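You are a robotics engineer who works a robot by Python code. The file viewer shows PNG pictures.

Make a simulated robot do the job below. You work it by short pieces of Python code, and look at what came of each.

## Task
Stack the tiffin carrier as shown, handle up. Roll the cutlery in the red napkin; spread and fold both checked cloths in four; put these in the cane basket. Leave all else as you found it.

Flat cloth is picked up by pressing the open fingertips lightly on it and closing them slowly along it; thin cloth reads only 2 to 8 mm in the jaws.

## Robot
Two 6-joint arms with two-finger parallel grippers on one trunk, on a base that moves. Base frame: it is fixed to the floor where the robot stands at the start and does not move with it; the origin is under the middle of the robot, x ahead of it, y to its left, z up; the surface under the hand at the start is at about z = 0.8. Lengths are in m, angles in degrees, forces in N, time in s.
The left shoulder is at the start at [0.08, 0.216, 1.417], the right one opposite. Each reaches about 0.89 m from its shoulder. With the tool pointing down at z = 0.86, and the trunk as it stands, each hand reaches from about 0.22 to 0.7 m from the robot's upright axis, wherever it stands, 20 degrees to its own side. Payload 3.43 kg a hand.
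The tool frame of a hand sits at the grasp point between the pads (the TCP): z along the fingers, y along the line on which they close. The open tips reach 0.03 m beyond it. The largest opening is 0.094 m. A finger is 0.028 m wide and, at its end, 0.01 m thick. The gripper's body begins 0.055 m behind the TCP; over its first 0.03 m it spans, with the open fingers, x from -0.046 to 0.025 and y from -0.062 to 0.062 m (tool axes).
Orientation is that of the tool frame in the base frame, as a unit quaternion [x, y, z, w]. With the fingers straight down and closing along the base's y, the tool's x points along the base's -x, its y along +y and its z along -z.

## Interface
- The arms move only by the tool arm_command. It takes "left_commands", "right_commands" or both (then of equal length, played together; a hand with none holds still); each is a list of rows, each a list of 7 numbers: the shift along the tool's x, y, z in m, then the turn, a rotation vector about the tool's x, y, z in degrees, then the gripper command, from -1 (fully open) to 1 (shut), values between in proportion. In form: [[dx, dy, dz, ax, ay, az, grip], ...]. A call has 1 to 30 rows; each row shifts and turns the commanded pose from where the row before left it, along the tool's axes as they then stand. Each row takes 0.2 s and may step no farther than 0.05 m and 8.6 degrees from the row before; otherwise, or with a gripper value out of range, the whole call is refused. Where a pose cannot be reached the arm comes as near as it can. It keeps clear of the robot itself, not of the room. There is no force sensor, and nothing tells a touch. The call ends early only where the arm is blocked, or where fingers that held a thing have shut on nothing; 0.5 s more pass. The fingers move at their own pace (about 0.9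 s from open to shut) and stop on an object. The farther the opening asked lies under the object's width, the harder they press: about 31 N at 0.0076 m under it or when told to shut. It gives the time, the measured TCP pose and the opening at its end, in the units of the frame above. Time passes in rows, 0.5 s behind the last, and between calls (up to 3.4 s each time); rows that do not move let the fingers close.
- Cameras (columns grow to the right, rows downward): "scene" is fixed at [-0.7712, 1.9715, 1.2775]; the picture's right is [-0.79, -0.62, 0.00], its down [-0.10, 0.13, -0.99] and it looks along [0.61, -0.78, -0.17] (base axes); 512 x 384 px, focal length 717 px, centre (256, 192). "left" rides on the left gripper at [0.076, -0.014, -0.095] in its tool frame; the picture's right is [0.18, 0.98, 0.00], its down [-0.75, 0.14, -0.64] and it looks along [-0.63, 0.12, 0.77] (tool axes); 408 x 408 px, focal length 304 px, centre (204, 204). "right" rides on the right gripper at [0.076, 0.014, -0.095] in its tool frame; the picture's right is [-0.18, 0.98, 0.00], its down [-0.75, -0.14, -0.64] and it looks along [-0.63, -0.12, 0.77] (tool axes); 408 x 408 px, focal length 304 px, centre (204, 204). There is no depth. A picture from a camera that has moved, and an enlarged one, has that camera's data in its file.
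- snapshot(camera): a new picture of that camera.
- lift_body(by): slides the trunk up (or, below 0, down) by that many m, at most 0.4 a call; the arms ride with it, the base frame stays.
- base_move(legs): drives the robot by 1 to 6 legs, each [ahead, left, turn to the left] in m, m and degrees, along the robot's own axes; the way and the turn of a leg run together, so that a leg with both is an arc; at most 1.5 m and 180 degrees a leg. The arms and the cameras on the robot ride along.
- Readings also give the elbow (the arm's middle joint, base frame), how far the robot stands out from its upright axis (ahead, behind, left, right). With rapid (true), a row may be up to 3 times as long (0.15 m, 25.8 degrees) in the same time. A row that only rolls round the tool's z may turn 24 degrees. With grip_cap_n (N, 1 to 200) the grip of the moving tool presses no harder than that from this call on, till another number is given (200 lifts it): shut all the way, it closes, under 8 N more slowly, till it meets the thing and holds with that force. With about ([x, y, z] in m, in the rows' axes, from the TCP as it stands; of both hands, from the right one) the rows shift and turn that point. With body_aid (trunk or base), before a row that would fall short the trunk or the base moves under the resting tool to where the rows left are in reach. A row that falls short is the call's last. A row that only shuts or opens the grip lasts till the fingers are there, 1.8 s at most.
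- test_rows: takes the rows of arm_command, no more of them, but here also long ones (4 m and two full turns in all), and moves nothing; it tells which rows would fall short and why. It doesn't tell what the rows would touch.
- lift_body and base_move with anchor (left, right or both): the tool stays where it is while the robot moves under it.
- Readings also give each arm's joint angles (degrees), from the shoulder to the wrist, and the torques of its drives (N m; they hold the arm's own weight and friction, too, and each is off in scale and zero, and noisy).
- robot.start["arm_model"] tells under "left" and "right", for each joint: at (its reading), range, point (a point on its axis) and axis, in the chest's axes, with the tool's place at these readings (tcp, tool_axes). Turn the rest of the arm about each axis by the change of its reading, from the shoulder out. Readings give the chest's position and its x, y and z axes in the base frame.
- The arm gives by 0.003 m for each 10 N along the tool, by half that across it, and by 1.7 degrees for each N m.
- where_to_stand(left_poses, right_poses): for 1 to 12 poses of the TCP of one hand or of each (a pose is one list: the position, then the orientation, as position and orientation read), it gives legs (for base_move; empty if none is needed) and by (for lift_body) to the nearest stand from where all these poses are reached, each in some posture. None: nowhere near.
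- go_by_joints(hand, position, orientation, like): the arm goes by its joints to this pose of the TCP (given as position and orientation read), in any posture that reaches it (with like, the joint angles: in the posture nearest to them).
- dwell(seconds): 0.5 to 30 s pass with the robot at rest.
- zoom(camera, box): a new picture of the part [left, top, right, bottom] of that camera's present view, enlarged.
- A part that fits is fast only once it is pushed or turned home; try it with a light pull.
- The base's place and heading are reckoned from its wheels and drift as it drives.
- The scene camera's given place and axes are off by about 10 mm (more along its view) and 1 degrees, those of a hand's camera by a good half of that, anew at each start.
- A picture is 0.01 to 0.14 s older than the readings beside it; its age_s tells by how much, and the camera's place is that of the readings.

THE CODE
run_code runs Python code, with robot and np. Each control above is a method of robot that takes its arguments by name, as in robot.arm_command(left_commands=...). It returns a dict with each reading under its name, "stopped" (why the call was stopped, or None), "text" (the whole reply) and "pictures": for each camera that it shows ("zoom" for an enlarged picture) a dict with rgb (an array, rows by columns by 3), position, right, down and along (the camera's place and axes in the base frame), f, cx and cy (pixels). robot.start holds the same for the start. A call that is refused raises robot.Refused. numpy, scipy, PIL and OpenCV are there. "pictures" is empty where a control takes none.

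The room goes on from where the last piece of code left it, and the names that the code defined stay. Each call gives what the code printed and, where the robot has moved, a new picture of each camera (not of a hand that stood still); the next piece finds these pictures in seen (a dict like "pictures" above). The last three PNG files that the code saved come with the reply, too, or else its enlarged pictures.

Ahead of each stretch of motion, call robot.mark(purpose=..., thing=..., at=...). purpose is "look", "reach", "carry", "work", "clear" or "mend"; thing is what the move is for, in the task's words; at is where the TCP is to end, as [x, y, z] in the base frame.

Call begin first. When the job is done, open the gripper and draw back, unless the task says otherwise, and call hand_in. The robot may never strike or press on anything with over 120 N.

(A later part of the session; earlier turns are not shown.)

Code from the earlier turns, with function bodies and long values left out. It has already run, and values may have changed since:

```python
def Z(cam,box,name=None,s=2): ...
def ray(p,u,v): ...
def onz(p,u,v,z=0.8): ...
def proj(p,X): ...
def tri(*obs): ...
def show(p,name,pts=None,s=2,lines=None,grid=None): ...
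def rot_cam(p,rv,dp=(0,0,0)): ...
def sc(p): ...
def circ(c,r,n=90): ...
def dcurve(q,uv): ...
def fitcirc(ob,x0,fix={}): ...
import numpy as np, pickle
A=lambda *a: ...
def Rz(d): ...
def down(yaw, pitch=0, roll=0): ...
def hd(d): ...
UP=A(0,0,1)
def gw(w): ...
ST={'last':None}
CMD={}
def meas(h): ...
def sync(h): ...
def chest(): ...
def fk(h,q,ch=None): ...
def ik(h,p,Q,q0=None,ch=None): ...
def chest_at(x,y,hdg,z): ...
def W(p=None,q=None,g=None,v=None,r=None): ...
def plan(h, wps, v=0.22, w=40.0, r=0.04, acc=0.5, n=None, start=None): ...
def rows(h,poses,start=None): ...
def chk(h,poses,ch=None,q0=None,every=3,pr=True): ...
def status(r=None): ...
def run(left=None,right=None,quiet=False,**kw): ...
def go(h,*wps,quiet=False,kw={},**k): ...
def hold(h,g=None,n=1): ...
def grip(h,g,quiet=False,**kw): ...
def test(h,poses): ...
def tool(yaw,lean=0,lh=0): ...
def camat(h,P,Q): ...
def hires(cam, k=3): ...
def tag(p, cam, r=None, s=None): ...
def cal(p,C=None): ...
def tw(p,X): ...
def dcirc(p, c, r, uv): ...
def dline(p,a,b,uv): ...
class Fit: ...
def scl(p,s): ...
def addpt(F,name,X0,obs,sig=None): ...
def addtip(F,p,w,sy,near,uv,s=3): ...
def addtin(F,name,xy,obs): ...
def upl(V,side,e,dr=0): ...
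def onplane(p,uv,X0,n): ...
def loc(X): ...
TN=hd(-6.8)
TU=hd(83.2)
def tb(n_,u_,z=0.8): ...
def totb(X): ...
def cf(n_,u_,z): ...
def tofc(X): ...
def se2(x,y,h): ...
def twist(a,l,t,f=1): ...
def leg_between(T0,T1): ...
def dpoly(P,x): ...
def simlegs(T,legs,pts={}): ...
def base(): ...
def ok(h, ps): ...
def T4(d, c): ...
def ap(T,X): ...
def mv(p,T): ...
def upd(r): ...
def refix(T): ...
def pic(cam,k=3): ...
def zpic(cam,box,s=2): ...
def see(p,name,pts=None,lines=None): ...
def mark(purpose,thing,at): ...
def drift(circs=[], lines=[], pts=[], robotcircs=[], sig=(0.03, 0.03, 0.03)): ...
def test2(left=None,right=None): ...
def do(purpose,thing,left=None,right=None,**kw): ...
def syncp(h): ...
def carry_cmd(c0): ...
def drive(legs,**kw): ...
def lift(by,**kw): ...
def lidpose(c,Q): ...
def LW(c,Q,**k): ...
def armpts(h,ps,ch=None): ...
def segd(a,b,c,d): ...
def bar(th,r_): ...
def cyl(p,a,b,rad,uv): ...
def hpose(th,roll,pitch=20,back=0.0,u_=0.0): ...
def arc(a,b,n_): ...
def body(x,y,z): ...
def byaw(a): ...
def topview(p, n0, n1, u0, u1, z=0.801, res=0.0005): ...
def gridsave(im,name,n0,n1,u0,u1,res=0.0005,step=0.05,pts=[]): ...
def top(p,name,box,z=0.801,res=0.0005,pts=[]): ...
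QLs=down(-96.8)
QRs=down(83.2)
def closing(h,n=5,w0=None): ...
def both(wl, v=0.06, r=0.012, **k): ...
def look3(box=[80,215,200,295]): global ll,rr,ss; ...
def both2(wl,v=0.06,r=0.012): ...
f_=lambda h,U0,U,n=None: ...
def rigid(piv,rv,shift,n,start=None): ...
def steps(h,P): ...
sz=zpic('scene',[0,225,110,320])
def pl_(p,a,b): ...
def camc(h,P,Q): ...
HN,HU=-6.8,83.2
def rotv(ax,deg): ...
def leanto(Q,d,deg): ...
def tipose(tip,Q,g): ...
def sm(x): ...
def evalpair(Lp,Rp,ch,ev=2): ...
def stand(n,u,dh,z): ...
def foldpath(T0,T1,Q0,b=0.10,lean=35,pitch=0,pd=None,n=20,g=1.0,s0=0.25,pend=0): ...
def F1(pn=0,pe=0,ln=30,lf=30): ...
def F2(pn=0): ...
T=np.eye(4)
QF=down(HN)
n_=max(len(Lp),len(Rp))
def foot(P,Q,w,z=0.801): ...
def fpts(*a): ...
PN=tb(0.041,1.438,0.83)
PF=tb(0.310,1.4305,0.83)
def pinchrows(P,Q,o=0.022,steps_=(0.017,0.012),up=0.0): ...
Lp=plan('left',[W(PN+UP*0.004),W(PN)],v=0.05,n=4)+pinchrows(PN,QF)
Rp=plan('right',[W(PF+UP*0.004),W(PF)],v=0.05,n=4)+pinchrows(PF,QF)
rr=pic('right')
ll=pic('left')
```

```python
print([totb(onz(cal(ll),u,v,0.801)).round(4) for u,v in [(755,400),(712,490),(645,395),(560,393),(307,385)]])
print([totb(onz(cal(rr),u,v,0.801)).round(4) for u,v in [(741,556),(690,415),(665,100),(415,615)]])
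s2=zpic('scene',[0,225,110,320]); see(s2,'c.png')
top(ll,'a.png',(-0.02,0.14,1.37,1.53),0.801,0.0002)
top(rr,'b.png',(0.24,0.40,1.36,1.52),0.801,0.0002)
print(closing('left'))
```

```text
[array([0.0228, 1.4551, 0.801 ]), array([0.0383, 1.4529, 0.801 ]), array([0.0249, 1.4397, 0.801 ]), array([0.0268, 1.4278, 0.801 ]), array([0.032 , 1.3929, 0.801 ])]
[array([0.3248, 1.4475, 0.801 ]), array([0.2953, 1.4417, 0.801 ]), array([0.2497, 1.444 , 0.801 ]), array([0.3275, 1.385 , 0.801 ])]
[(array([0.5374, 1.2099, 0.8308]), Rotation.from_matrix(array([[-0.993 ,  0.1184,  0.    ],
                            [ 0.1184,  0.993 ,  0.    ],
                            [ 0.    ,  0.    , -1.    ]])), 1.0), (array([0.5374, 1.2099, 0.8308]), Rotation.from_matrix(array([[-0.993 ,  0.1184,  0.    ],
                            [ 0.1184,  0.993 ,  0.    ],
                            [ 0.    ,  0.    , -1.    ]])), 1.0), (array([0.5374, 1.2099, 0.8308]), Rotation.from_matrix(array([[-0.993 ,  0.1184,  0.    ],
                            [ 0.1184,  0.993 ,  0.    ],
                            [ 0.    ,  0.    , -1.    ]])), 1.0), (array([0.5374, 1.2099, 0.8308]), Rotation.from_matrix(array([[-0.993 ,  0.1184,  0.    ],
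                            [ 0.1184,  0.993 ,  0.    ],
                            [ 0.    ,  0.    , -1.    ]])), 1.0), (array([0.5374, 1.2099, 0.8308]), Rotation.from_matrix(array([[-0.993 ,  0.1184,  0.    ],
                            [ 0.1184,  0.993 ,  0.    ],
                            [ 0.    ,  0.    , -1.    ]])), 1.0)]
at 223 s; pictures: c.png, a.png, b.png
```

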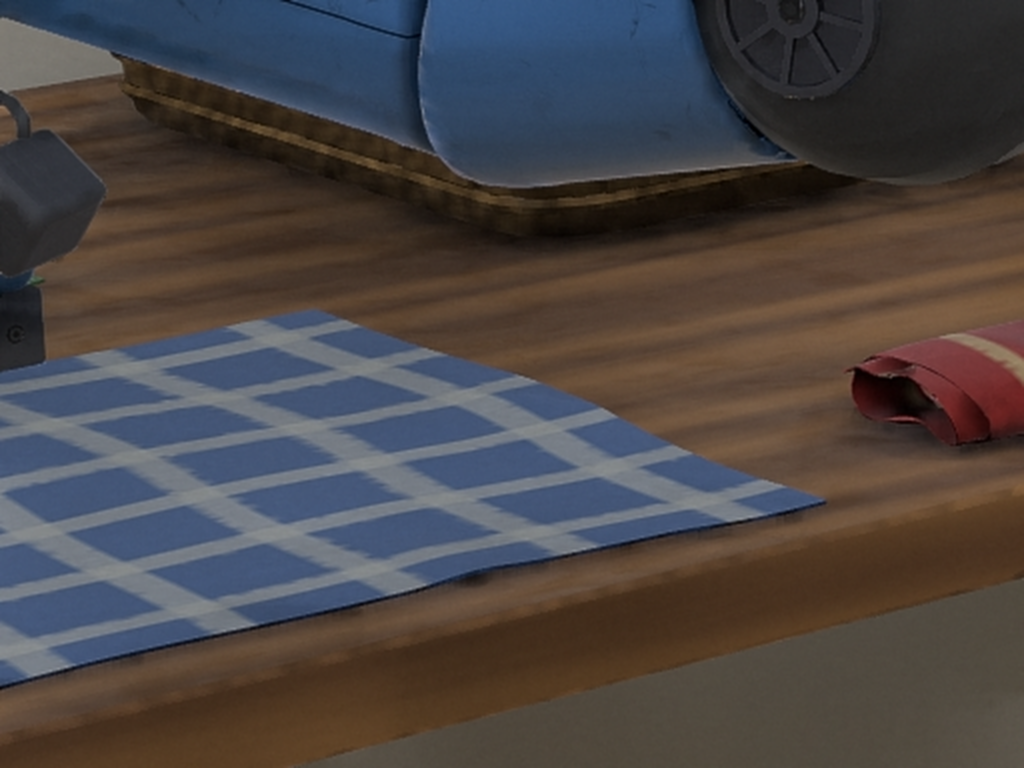

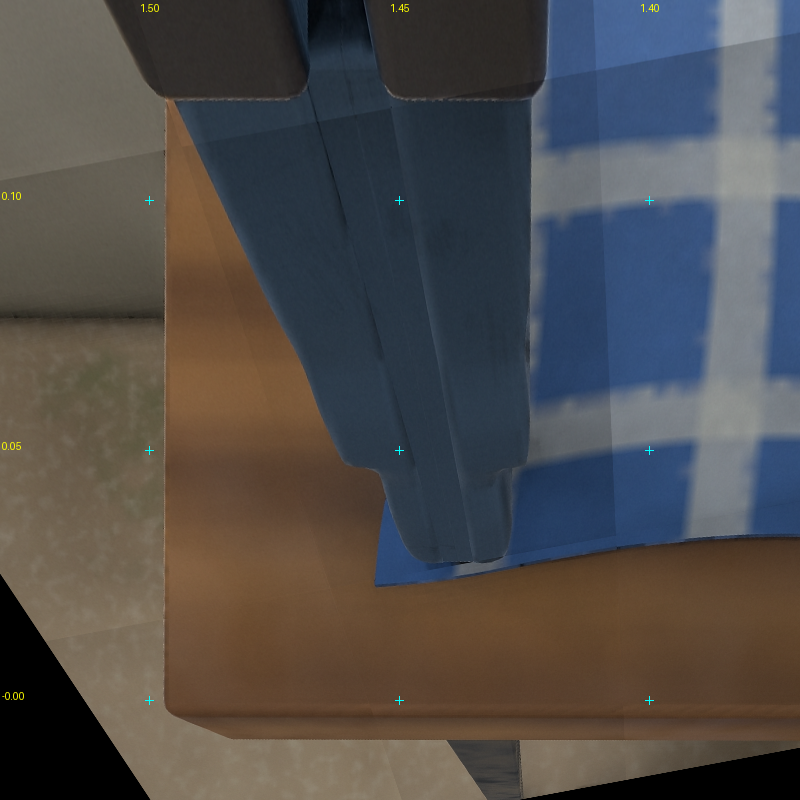

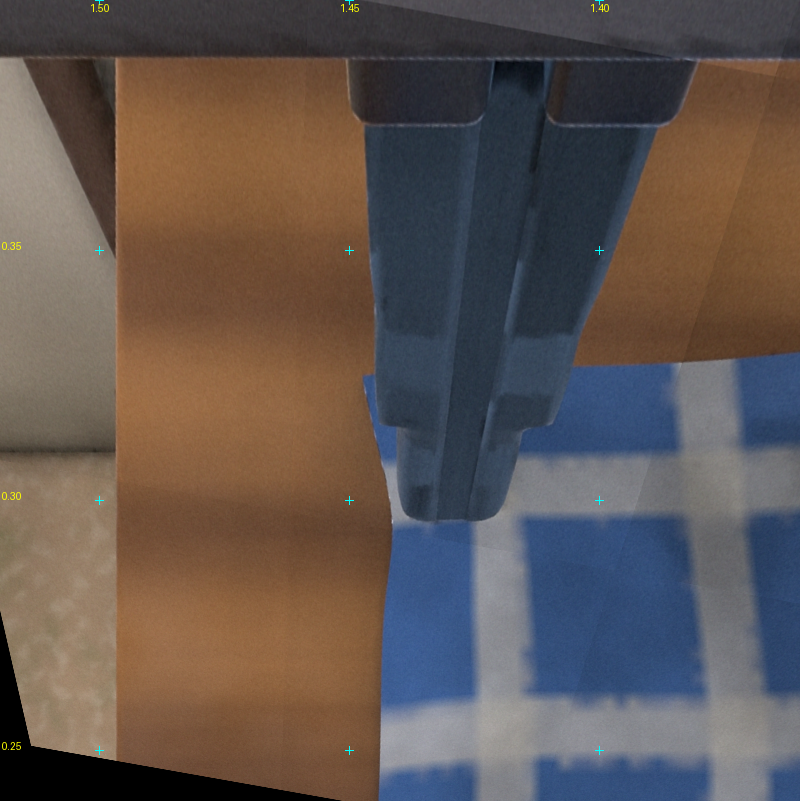

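```python
o_=0.040
PN=tb(0.042,1.4545-0.005-o_/2,0.83); PF=tb(0.309,1.446-0.005-o_/2,0.83)
def re(h,P):
    p,Q,g=CMD[h]
    return [(p+UP*0.005,Q,1.0),((p+P)/2+UP*0.008,Q,gw(o_)),(P+UP*0.008,Q,gw(o_)),(P+UP*0.006,Q,gw(o_)),(P+UP*0.004,Q,gw(o_)),(P+UP*0.002,Q,gw(o_)),(P,Q,gw(o_))]
r=do('mend','blue checked cloth',left=re('left',PN),right=re('right',PF))
r=do('reach','blue checked cloth',left=hold('left',1.0,2),right=hold('right',1.0,2),grip_cap_n=7)
rr=pic('right');ll=pic('left');see(ll,'a.png');see(rr,'b.png')
```

```text
t=225.1 stopped=None base=[0.2538, 0.8873, 29.82] chest z=1.378
 left p=[0.5374 1.2019 0.8317] w=0.0401 off(mm)=[-0.   0.6  1.7] rot 0.3 q=[-13.8, -3.4, 0.0, 104.2, -0.1, -100.6, -22.5] tq=[0.03, 6.05, -0.25, 5.82, 0.24, 0.25, 0.05]
 right p=[0.8012 1.1606 0.8315] w=0.0401 off(mm)=[-0.3 -0.7  1.5] rot 0.3 q=[-19.2, 38.8, 0.0, 43.0, 0.0, -81.5, 55.5] tq=[-0.76, 18.65, -1.2, 5.54, 0.08, 0.18, 0.0]
t=228.7 stopped=None base=[0.2538, 0.8873, 29.82] chest z=1.377
 left p=[0.5378 1.2016 0.8317] w=0.0027 off(mm)=[0.4 0.3 1.7] rot 0.4 q=[-13.8, -3.5, 0.0, 104.2, 0.0, -100.4, -22.5] tq=[0.03, 5.63, -0.24, 6.03, 0.14, 0.18, 0.04]
 right p=[0.8013 1.1614 0.8315] w=0.0027 off(mm)=[-0.2  0.1  1.5] rot 0.2 q=[-19.2, 39.2, 0.0, 42.3, 0.0, -81.4, 55.7] tq=[0.13, 18.87, -1.55, 5.89, -0.17, 0.33, -0.03]
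at 229 s; pictures: scene, right, left, a.png, b.png
```

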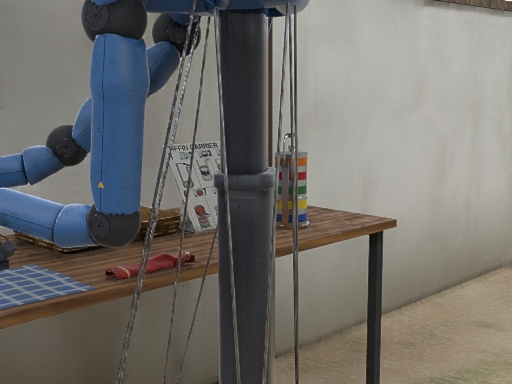

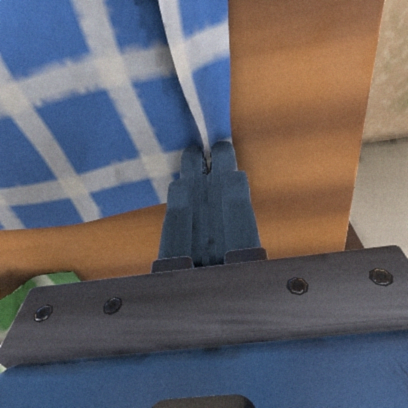

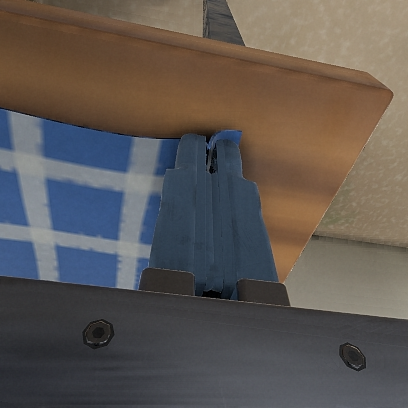

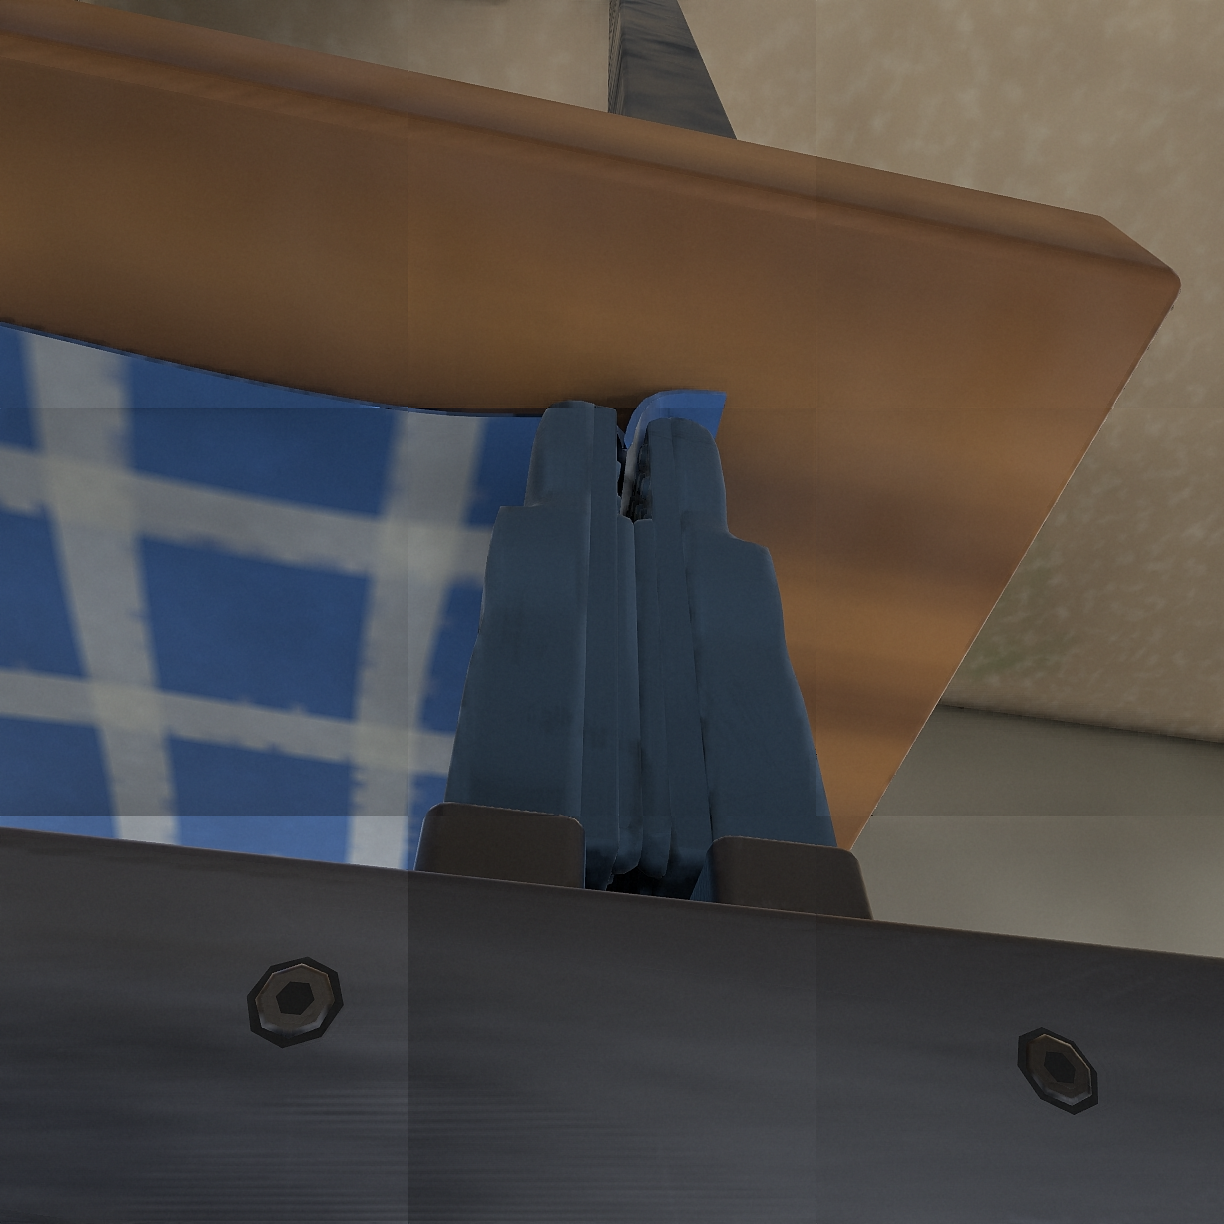

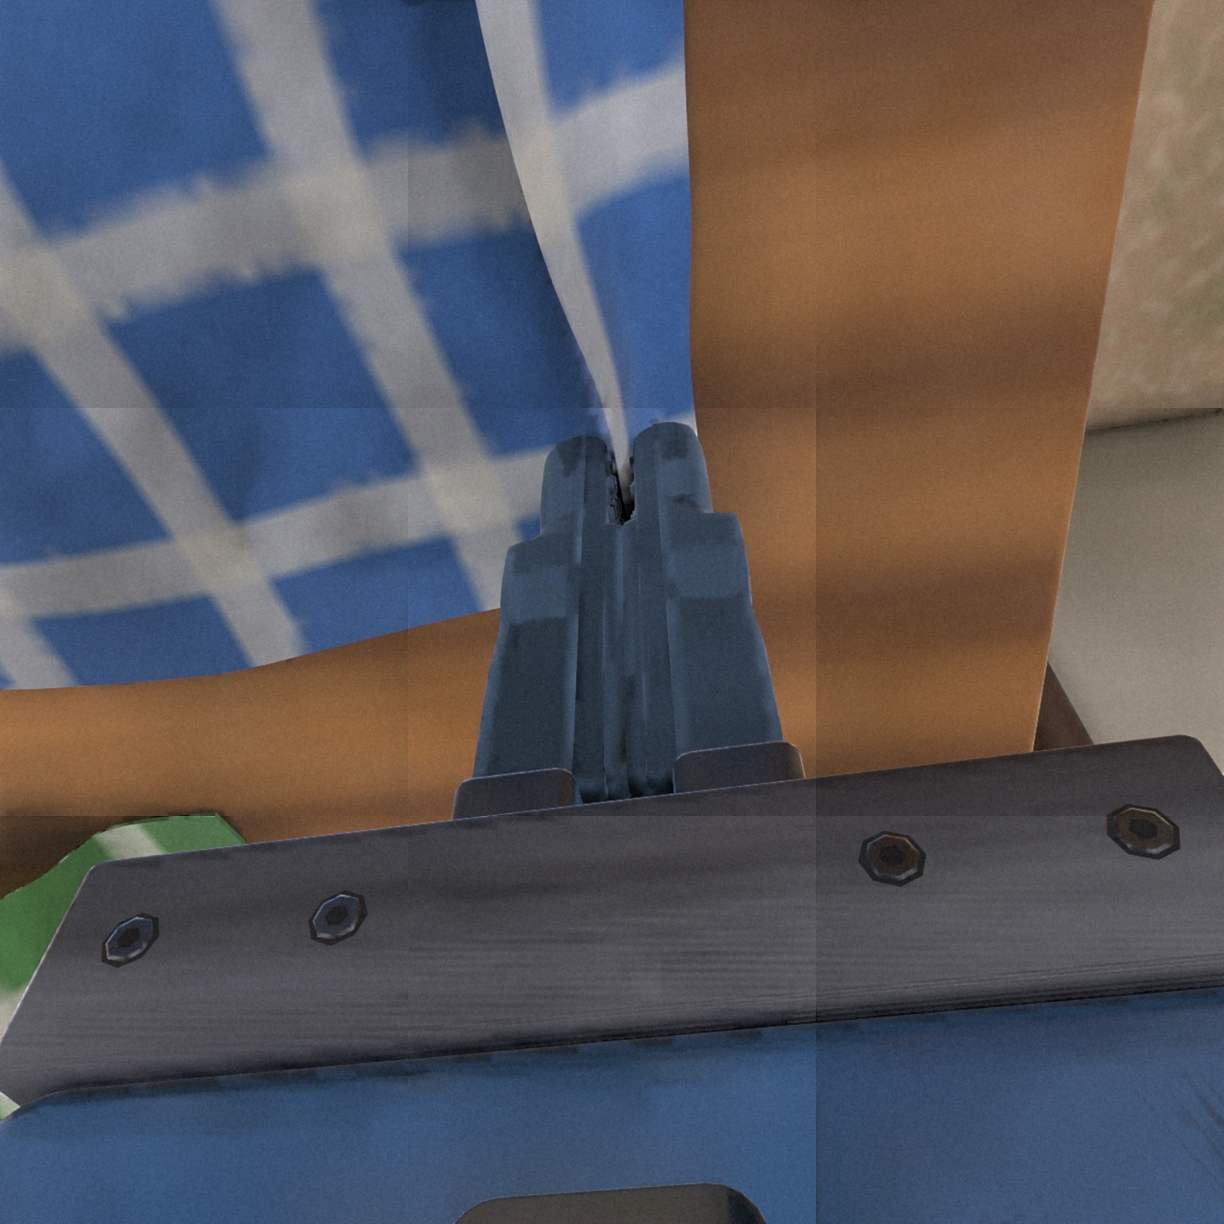

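```python
s2=zpic('scene',[0,225,110,320])
def bluemask(im):
    im=im.astype(float); return (im[...,2]>im[...,0]*1.25)&(im[...,2]>70)
m=bluemask(s2['rgb']); m[:290]=0; m[:,:110]=0
ys,xs=np.nonzero(m); k=np.argmax(xs); print('nearR px',xs[k],ys[k],totb(onz(cal(s2),xs[k],ys[k],0.801)).round(4))
k=np.argmin(ys-0.1*xs); print('farR px',xs[k],ys[k],totb(onz(cal(s2),xs[k],ys[k],0.801)).round(4))
see(s2,'a.png')
```

```text
nearR px 770 512 [0.0282 1.1775 0.801 ]
farR px 272 320 [0.3257 1.1708 0.801 ]
at 229 s; pictures: a.png
```

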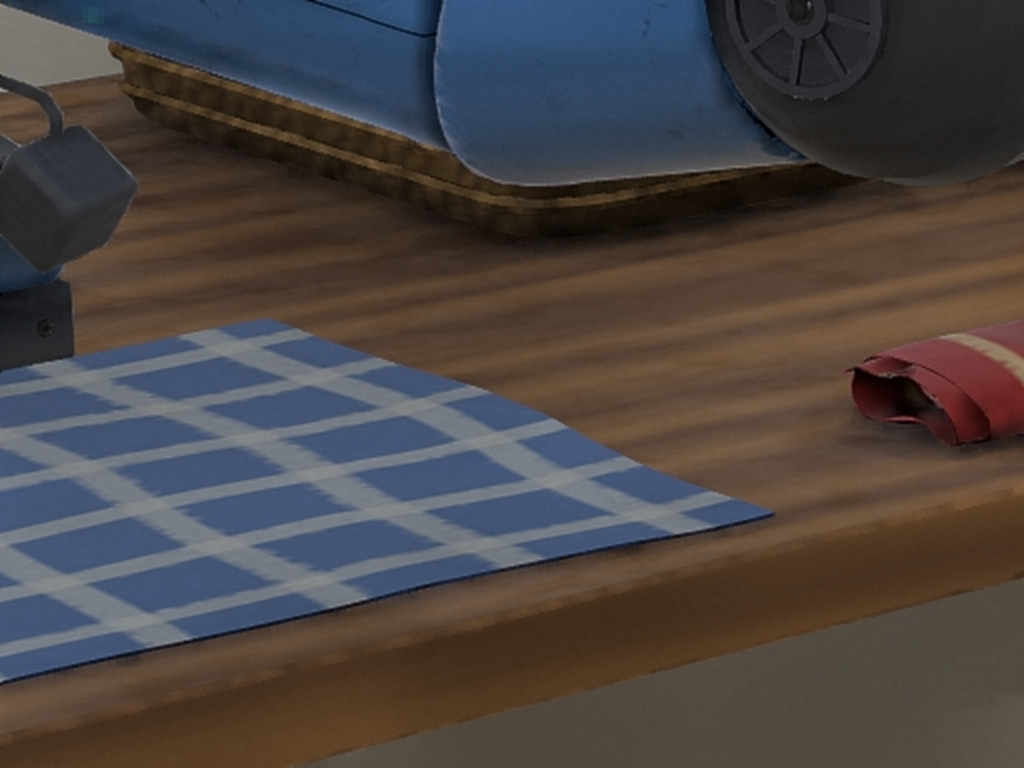

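```python
def tipof(h): p,Q,g=CMD[h]; return p+Q.apply([0,0,0.03])
for pe in (10,15,20):
    Lp=foldpath(tipof('left')+UP*0.002,tb(0.044,1.217,0.813),QF,b=0.085,lean=30,pitch=22,pd=TN,pend=pe,n=20)
    Rp=foldpath(tipof('right')+UP*0.002,tb(0.309,1.210,0.812),QF,b=0.085,lean=35,n=20)
    ev=evalpair(Lp,Rp,chest()); print(pe,ev)
Lp=foldpath(tipof('left')+UP*0.002,tb(0.044,1.217,0.813),QF,b=0.085,lean=30,pitch=22,pd=TN,pend=15,n=20)
print(steps('left',Lp),steps('right',Rp),test2(Lp,Rp))
```

```text
10 ({'left': (0.0, 6), 'right': (0.0, 6)}, 'arm gap 0.129 hand gap 0.267', 'q6min', [-107, -105], 'q4max', [131, 103], 'q4min', [99, 47])
15 ({'left': (0.0, 14), 'right': (0.0, 6)}, 'arm gap 0.135 hand gap 0.267', 'q6min', [-104, -105], 'q4max', [131, 103], 'q4min', [100, 47])
20 ({'left': (0.0, 6), 'right': (0.0, 6)}, 'arm gap 0.141 hand gap 0.267', 'q6min', [-103, -105], 'q4max', [131, 103], 'q4min', [102, 47])
left hand would fall short: row 14, 15, 16, 17, 18, 19, 20 (row 14: the arm would meet the robot's body; short by 0.005 m and 1.0 degrees; no clear posture reaches the last pose from here; it does with the base -0.071 m ahead and -0.071 to the left; it does with the tool turned by [-29.0, 4.0, -8.0] degrees about the base axes; with body_aid the robot looks for a place from which the rows are in reach)
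(np.float64(0.01709959023522699), np.float64(4.13819954327802)) (np.float64(0.01746973384960301), np.float64(4.6954750267223355)) False
at 229 s; pictures: scene
```

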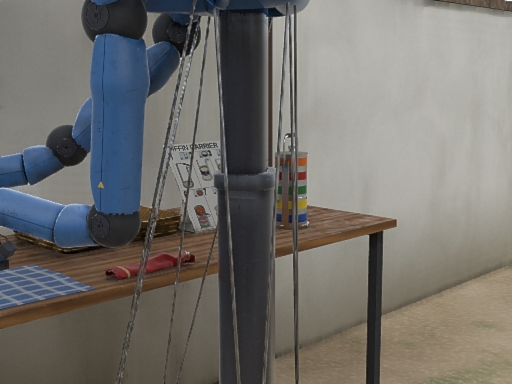

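```python
import io,contextlib
def tq(Lp,Rp):
    b=io.StringIO()
    with contextlib.redirect_stdout(b): ok_=test2(Lp,Rp)
    return ok_,b.getvalue()[:170]
for ln,pm,pe in [(30,18,1),(25,18,5),(20,18,8),(20,18,1),(15,18,8),(10,18,8)]:
    Lp=foldpath(tipof('left')+UP*0.002,tb(0.044,1.217,0.813),QF,b=0.085,lean=ln,pitch=pm,pd=TN,pend=pe,n=20)
    print(ln,pm,pe,evalpair(Lp,Rp,chest())[:2],tq(Lp,Rp), ik('left',*Lp[-1][:2])[0].round())
```

```text
30 18 1 ({'left': (0.0, 8), 'right': (0.0, 6)}, 'arm gap 0.118 hand gap 0.266') (False, "left hand would fall short: row 14, 15, 16, 17, 18, 19, 20 (row 14: the arm would meet the robot's body; short by 0.003 m and 1.0 degrees; no clear posture reaches the la") [ -69.    2.    0.   95.  -27. -111.   27.]
25 18 5 ({'left': (0.0, 14), 'right': (0.0, 6)}, 'arm gap 0.140 hand gap 0.267') (False, "left hand would fall short: row 15, 16, 17, 18, 19, 20 (row 15: the arm would meet the robot's body; short by 0.01 m and 2.0 degrees; no clear posture reaches the last po") [ -68.   -2.    0.  100.  -25. -107.   28.]
20 18 8 ({'left': (0.0, 8), 'right': (0.0, 6)}, 'arm gap 0.163 hand gap 0.267') (False, "left hand would fall short: row 16, 17, 18, 19, 20 (row 16: the arm would meet the robot's body; short by 0.009 m and 1.0 degrees; no clear posture reaches the last pose ") [ -67.   -5.    0.  105.  -22. -103.   27.]
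20 18 1 ({'left': (0.0, 8), 'right': (0.0, 6)}, 'arm gap 0.154 hand gap 0.267') (False, "left hand would fall short: row 17, 18, 19, 20 (row 17: the arm would meet the robot's body; short by 0.015 m and 2.0 degrees; no clear posture reaches the last pose from") [ -64.   -1.    0.  101.  -19. -108.   24.]
15 18 8 ({'left': (0.0, 12), 'right': (0.0, 6)}, 'arm gap 0.182 hand gap 0.267') (False, "left hand would fall short: row 18, 19, 20 (row 18: the arm would meet the robot's body; short by 0.013 m and 1.0 degrees; no clear posture reaches the last pose from her") [ -64.   -6.    0.  107.  -17. -101.   25.]
10 18 8 ({'left': (0.0, 0), 'right': (0.0, 6)}, 'arm gap 0.202 hand gap 0.267') (False, "left hand would fall short: row 20 (row 20: the arm would meet the robot's body; short by 0.004 m and 0.0 degrees; no clear posture reaches the last pose from here; it do") [-60.  -8.   0. 110. -12. -99.  23.]
at 229 s; pictures: scene
```

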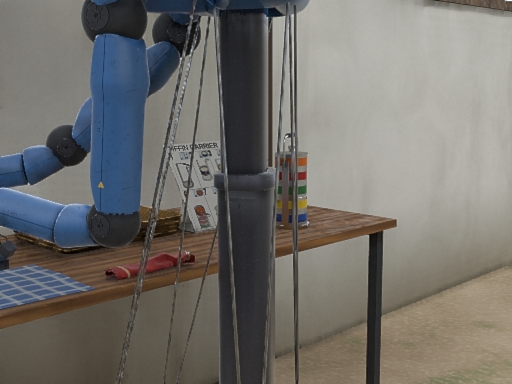

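```python
am=robot.start['arm_model']['left']
J0=fk('left',[0,0,0,90,0,-90,0],(np.zeros(3),np.eye(3)))
print(np.round(J0[2],4),J0[0])
def quick(h,p,Q,ch):
    "closed-form check: q1, stretch, wrist bend"
    c,M=ch; s=1 if h=='left' else -1
    sh=c+M@A([0.08,0.216*s,0]); z=Q.apply([0,0,1]); w=p-z*LW; d=M.T@(w-sh)
    q1=np.degrees(np.arctan2(d[1],d[0])); rho=np.hypot(d[0],d[1]); D=np.hypot(rho,d[2])
    cs=(LU**2+D*D-LF**2)/(2*LU*D)
    if abs(cs)>1: return q1,D,180,None,None
    a=np.arctan2(rho,-d[2])-np.arccos(cs)
    e=sh+M@A([np.cos(np.radians(q1))*np.sin(a)*LU,np.sin(np.radians(q1))*np.sin(a)*LU,-np.cos(a)*LU])
    f=(w-e)/LF
    return q1,D,np.degrees(np.arccos(np.clip(f@z,-1,1))),e,w
Jp=J0[2]; LU=np.linalg.norm(Jp[3]-Jp[1]); LF=np.linalg.norm(Jp[5]-Jp[3]); LW=np.linalg.norm(J0[0]-Jp[5]); print(LU,LF,LW)
for h in ('left','right'): print(quick(h,*meas(h),chest())[:3],ST['last'][h+'_joint angles'])
def score(Lp,Rp,ch):
    o={}
    ql=[quick('left',p,Q,ch) for p,Q,g in Lp]; qr=[quick('right',p,Q,ch) for p,Q,g in Rp]
    o['q1L']=-min(x[0] for x in ql); o['q1R']=max(x[0] for x in qr); o['D']=max(x[1] for x in ql+qr); o['q6']=max(x[2] for x in ql+qr)
    if o['q6']>179: o['gap']=0; return o
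    o['gap']=min(min(segd(a[3],a[4],b[3],b[4]),segd(a[4],l[0],b[3],b[4]),segd(a[3],a[4],b[4],r_[0])) for a,b,l,r_ in list(zip(ql,qr,Lp,Rp))[::2])
    return o
def margin(o): return min((56-o['q1L'])/3,(56-o['q1R'])/3,(LU+LF-0.012-o['D'])/0.01,(113-o['q6'])/3,(o['gap']-0.112)/0.01)
f1L=[CMD['left']]+foldpath(tipof('left'),tb(0.044,1.205,0.813),QF,b=0.085,lean=22,pitch=22,pd=TN,pend=12,n=10)
f1R=[CMD['right']]+foldpath(tipof('right'),tb(0.309,1.20,0.812),QF,b=0.085,lean=30,n=10)
f2L=[tipose(tb(0.30,1.32,0.8),QLs,1)]+foldpath(tb(0.30,1.32,0.8),tb(0.06,1.32,0.813),QLs,b=0.085,lean=25,s0=0.05,n=10)
f2R=[tipose(tb(0.30,1.19,0.8),QRs,1)]+foldpath(tb(0.30,1.19,0.8),tb(0.06,1.19,0.813),QRs,b=0.085,lean=25,s0=0.05,n=10)
res=[]
for n_ in (-0.2,-0.24,-0.28):
  for u_ in (1.0,1.04,1.08,1.12):
    for dh in (20,25,30,35):
      for z in (1.30,1.34,1.377):
        ch=stand(n_,u_,dh,z); a=score(f1L,f1R,ch); b=score(f2L,f2R,ch); res.append((margin(a),margin(b),n_,u_,dh,z,a,b))
fm=lambda d:{k:round(float(v),3) for k,v in d.items()}
for key in (lambda x:-min(x[0],x[1]),lambda x:-x[0],lambda x:-x[1]):
    for x in sorted(res,key=key)[:4]: print(np.round(x[:6],2),fm(x[6]),fm(x[7]))
    print()
```

```text
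[[ 0.0798  0.2156  0.102 ]
 [ 0.0798  0.2156  0.0001]
 [ 0.0799  0.2155 -0.1086]
 [ 0.1169  0.2156 -0.3623]
 [ 0.2185  0.2156 -0.3993]
 [ 0.4345  0.2156 -0.3993]
 [ 0.4345  0.2156 -0.4693]] [ 0.4345  0.2156 -0.6043]
0.3642874689033374 0.3196931966745618 0.20499999972529037
(np.float64(-13.915452646229205), np.float64(0.47722087641405614), np.float64(93.77834332755575)) [-13.8, -3.5, 0.0, 104.2, 0.0, -100.4, -22.5]
(np.float64(19.249945856432436), np.float64(0.6609919545569064), np.float64(74.72778979439205)) [-19.2, 39.2, 0.0, 42.3, 0.0, -81.4, 55.7]
[-1.7  -1.34 -0.24  1.04 35.    1.3 ] {'q1L': 61.092, 'q1R': 19.922, 'D': 0.679, 'q6': 109.655, 'gap': 0.177} {'q1L': 29.542, 'q1R': 52.706, 'D': 0.657, 'q6': 117.022, 'gap': 0.127}
[-2.32 -0.77 -0.28  1.12 25.    1.3 ] {'q1L': 62.95, 'q1R': 22.433, 'D': 0.682, 'q6': 111.298, 'gap': 0.133} {'q1L': 31.502, 'q1R': 46.659, 'D': 0.655, 'q6': 115.322, 'gap': 0.13}
[-2.07 -2.4  -0.2   1.04 30.    1.3 ] {'q1L': 62.217, 'q1R': 27.864, 'D': 0.678, 'q6': 110.619, 'gap': 0.194} {'q1L': 24.388, 'q1R': 63.198, 'D': 0.603, 'q6': 117.698, 'gap': 0.126}
[-2.78 -1.37 -0.24  1.08 30.    1.3 ] {'q1L': 64.346, 'q1R': 22.706, 'D': 0.668, 'q6': 110.139, 'gap': 0.161} {'q1L': 28.719, 'q1R': 54.798, 'D': 0.637, 'q6': 117.107, 'gap': 0.13}

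[-1.7  -1.34 -0.24  1.04 35.    1.3 ] {'q1L': 61.092, 'q1R': 19.922, 'D': 0.679, 'q6': 109.655, 'gap': 0.177} {'q1L': 29.542, 'q1R': 52.706, 'D': 0.657, 'q6': 117.022, 'gap': 0.127}
[-2.07 -2.4  -0.2   1.04 30.    1.3 ] {'q1L': 62.217, 'q1R': 27.864, 'D': 0.678, 'q6': 110.619, 'gap': 0.194} {'q1L': 24.388, 'q1R': 63.198, 'D': 0.603, 'q6': 117.698, 'gap': 0.126}
[-2.32 -0.77 -0.28  1.12 25.    1.3 ] {'q1L': 62.95, 'q1R': 22.433, 'D': 0.682, 'q6': 111.298, 'gap': 0.133} {'q1L': 31.502, 'q1R': 46.659, 'D': 0.655, 'q6': 115.322, 'gap': 0.13}
[ -2.61 -22.33  -0.28   1.08  35.     1.3 ] {'q1L': 63.817, 'q1R': 14.753, 'D': 0.673, 'q6': 108.57, 'gap': 0.145} {'q1L': 33.459, 'q1R': 42.995, 'D': 0.691, 'q6': 180.0, 'gap': 0.0}

[-22.33   1.71  -0.28   1.12  20.     1.34] {'q1L': 59.995, 'q1R': 27.291, 'D': 0.717, 'q6': 180.0, 'gap': 0.0} {'q1L': 27.222, 'q1R': 49.54, 'D': 0.655, 'q6': 107.33, 'gap': 0.13}
[-22.33   1.26  -0.28   1.08  20.     1.34] {'q1L': 54.805, 'q1R': 29.582, 'D': 0.744, 'q6': 180.0, 'gap': 0.0} {'q1L': 19.043, 'q1R': 52.212, 'D': 0.654, 'q6': 106.218, 'gap': 0.13}
[-4.53  0.72 -0.24  1.12 30.    1.34] {'q1L': 69.595, 'q1R': 20.32, 'D': 0.657, 'q6': 105.709, 'gap': 0.127} {'q1L': 36.449, 'q1R': 53.846, 'D': 0.655, 'q6': 110.112, 'gap': 0.13}
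[-22.33   0.63  -0.28   1.    25.     1.3 ] {'q1L': 45.684, 'q1R': 28.893, 'D': 0.769, 'q6': 180.0, 'gap': 0.0} {'q1L': 16.412, 'q1R': 52.676, 'D': 0.661, 'q6': 111.117, 'gap': 0.123}
at 229 s; pictures: none, as the robot has not moved
```

```python
Lp=foldpath(tipof('left')+UP*0.002,tb(0.044,1.217,0.809),QF,b=0.085,lean=6,pitch=15,pd=TN,pend=1,n=20)
Rp=foldpath(tipof('right')+UP*0.002,tb(0.309,1.210,0.812),QF,b=0.085,lean=30,n=20)
t_=tq(Lp,Rp); print(evalpair(Lp,Rp,chest()),t_)
if t_[0]:
    r=do('work','blue checked cloth',left=Lp,right=Rp,grip_cap_n=20)
    look3([0,215,130,315])
```

```text
({'left': (0.0, 12), 'right': (0.0, 6)}, 'arm gap 0.200 hand gap 0.267', 'q6min', [-107, -105], 'q4max', [129, 102], 'q4min', [106, 47]) (True, '')
t=233.2 stopped=None base=[0.2538, 0.8873, 29.82] chest z=1.377
 left p=[0.5128 0.9875 0.8384] w=0.0027 off(mm)=[-0.6  0.5 -0.4] rot 0.4 q=[-55.9, -5.0, 0.0, 106.8, -6.1, -102.6, 18.6] tq=[0.63, 6.1, -0.19, 7.3, 0.11, 0.11, 0.01]
 right p=[0.7746 0.9363 0.8373] w=0.0027 off(mm)=[-0.2 -0.6 -0.7] rot 0.3 q=[13.1, -1.2, 0.0, 98.0, 27.5, -84.9, 23.6] tq=[0.17, 9.72, -1.1, 7.0, 0.4, 0.39, -0.1]
at 233 s; pictures: scene, right, left, a.png, b.png, c.png
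```

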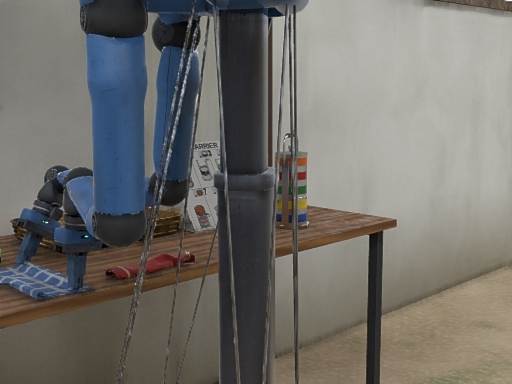

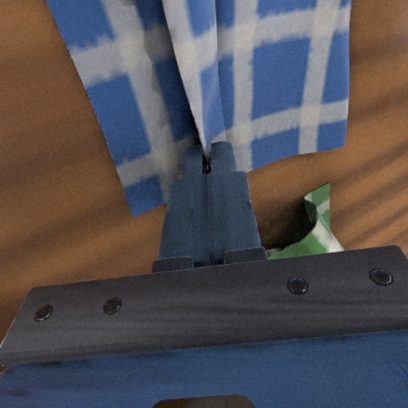

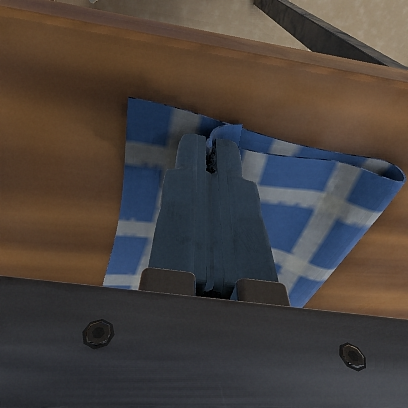

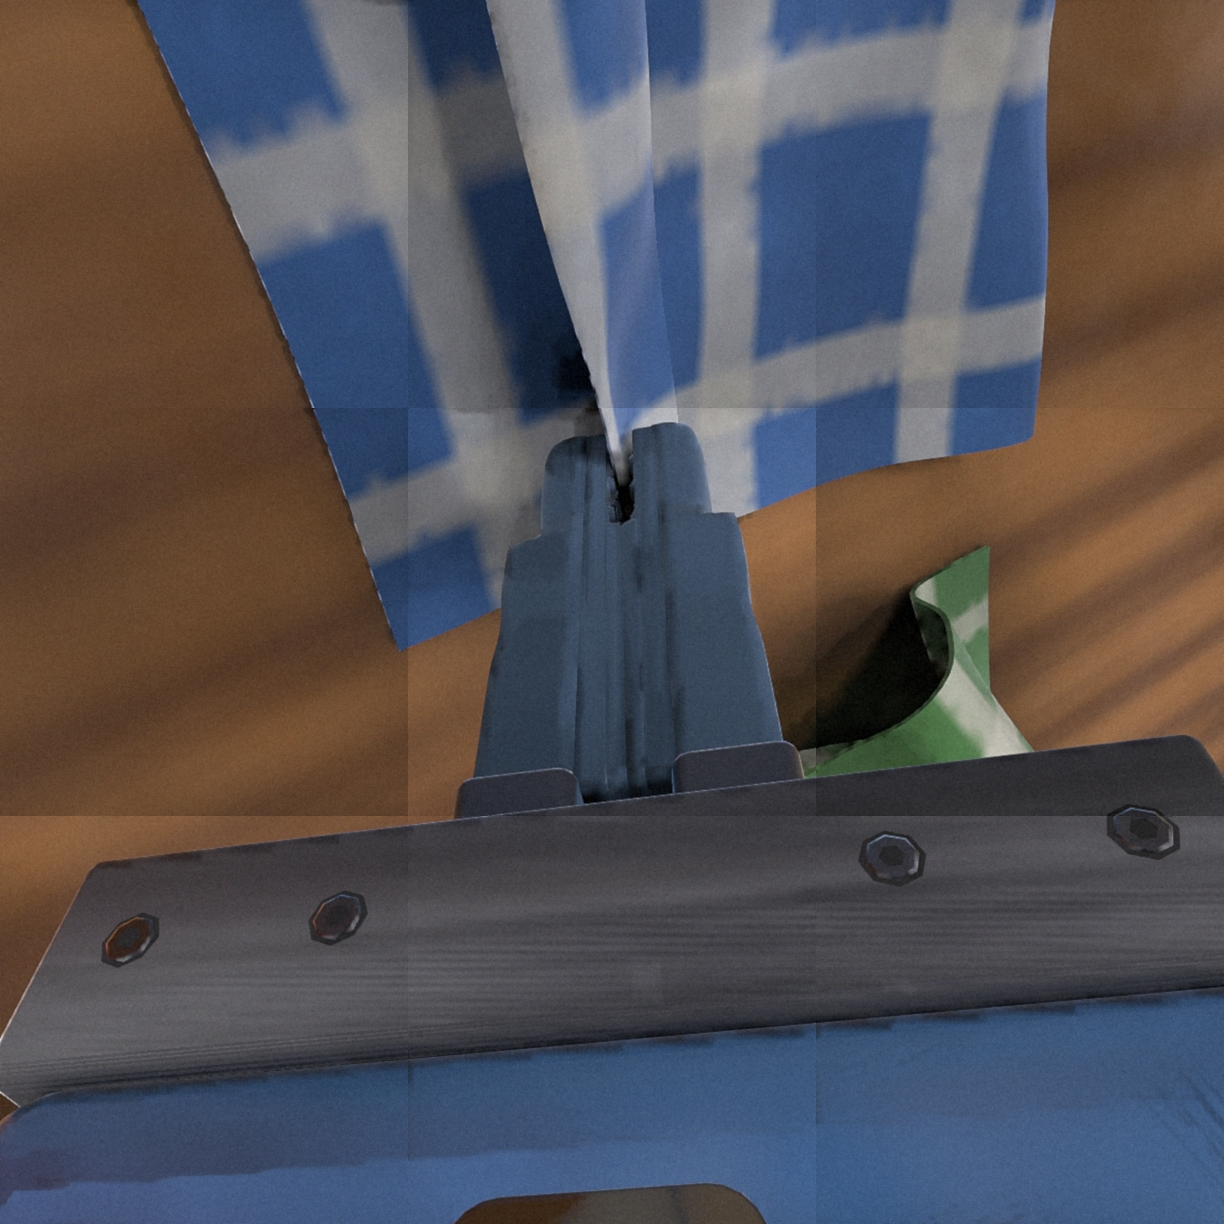

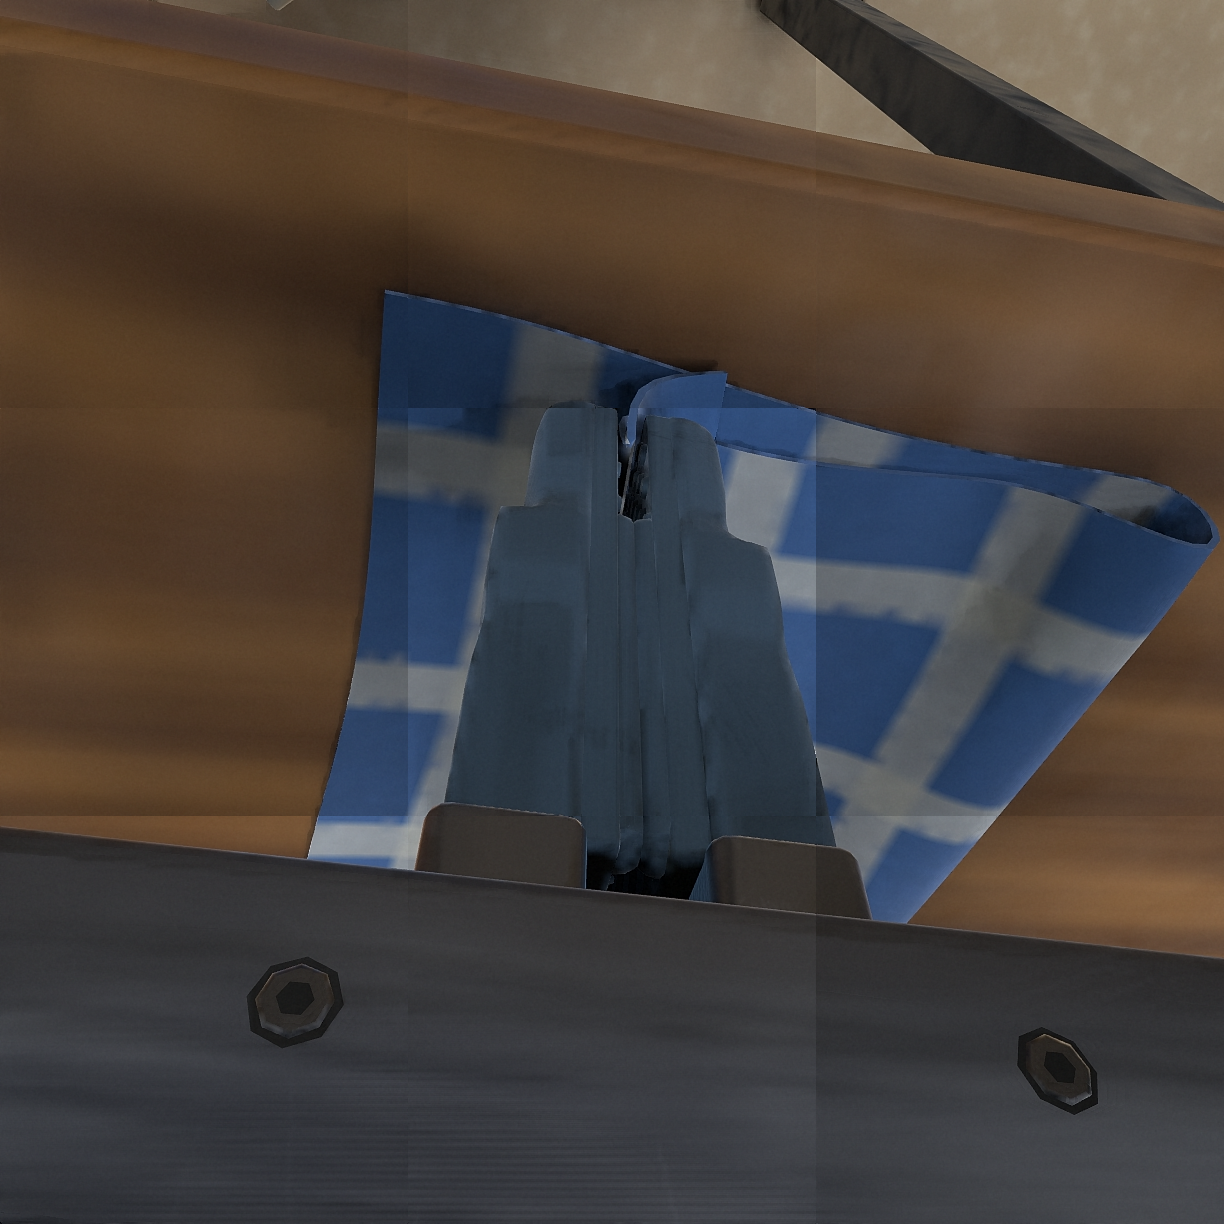

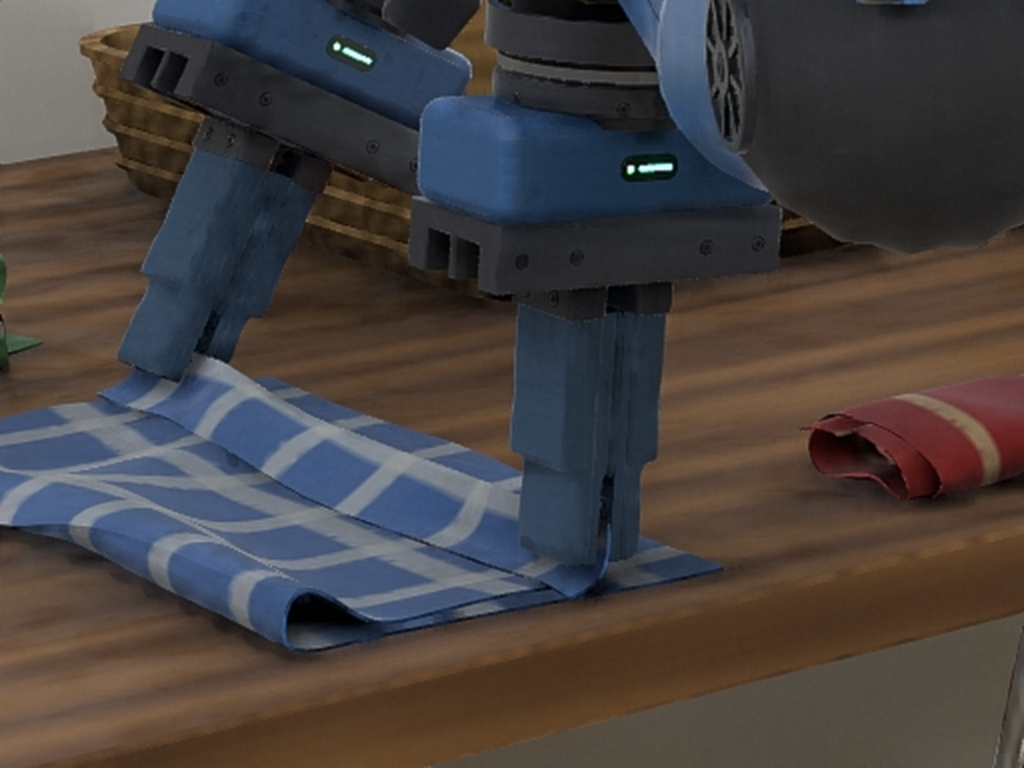

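```python
tl=tipof('left');tr=tipof('right')
Lp=[tipose(tl+UP*0.001*k/5+TU*0.004*k/5,leanto(QF,TU,6-6*k/5),gw(0.045)) for k in range(1,6)]
Rp=[tipose(tr+UP*(0.002*np.sin(np.pi*k/5)-0.002*k/5)+TU*0.004*k/5,leanto(QF,TU,30-28*k/5),gw([0.012,0.02,0.03,0.045,0.045][k-1])) for k in range(1,6)]
r=do('clear','blue checked cloth',left=Lp,right=Rp)
look3([0,215,130,315])
```

```text
t=235.2 stopped=None base=[0.2538, 0.8873, 29.82] chest z=1.377
 left p=[0.5147 0.9946 0.8389] w=0.0456 off(mm)=[-0.   0.6 -1.1] rot 0.3 q=[-50.9, -5.3, 0.0, 107.5, 0.0, -102.3, 14.7] tq=[-0.05, 6.13, -0.49, 7.18, 0.12, 0.14, 0.08]
 right p=[0.777  0.955  0.8396] w=0.0456 off(mm)=[ 0.1  0.3 -0.4] rot 0.2 q=[-1.8, 8.1, 0.0, 92.3, 1.6, -99.0, 38.3] tq=[0.07, 13.18, -0.97, 7.44, 0.03, 0.23, -0.02]
at 235 s; pictures: scene, right, left, a.png, b.png, c.png
```

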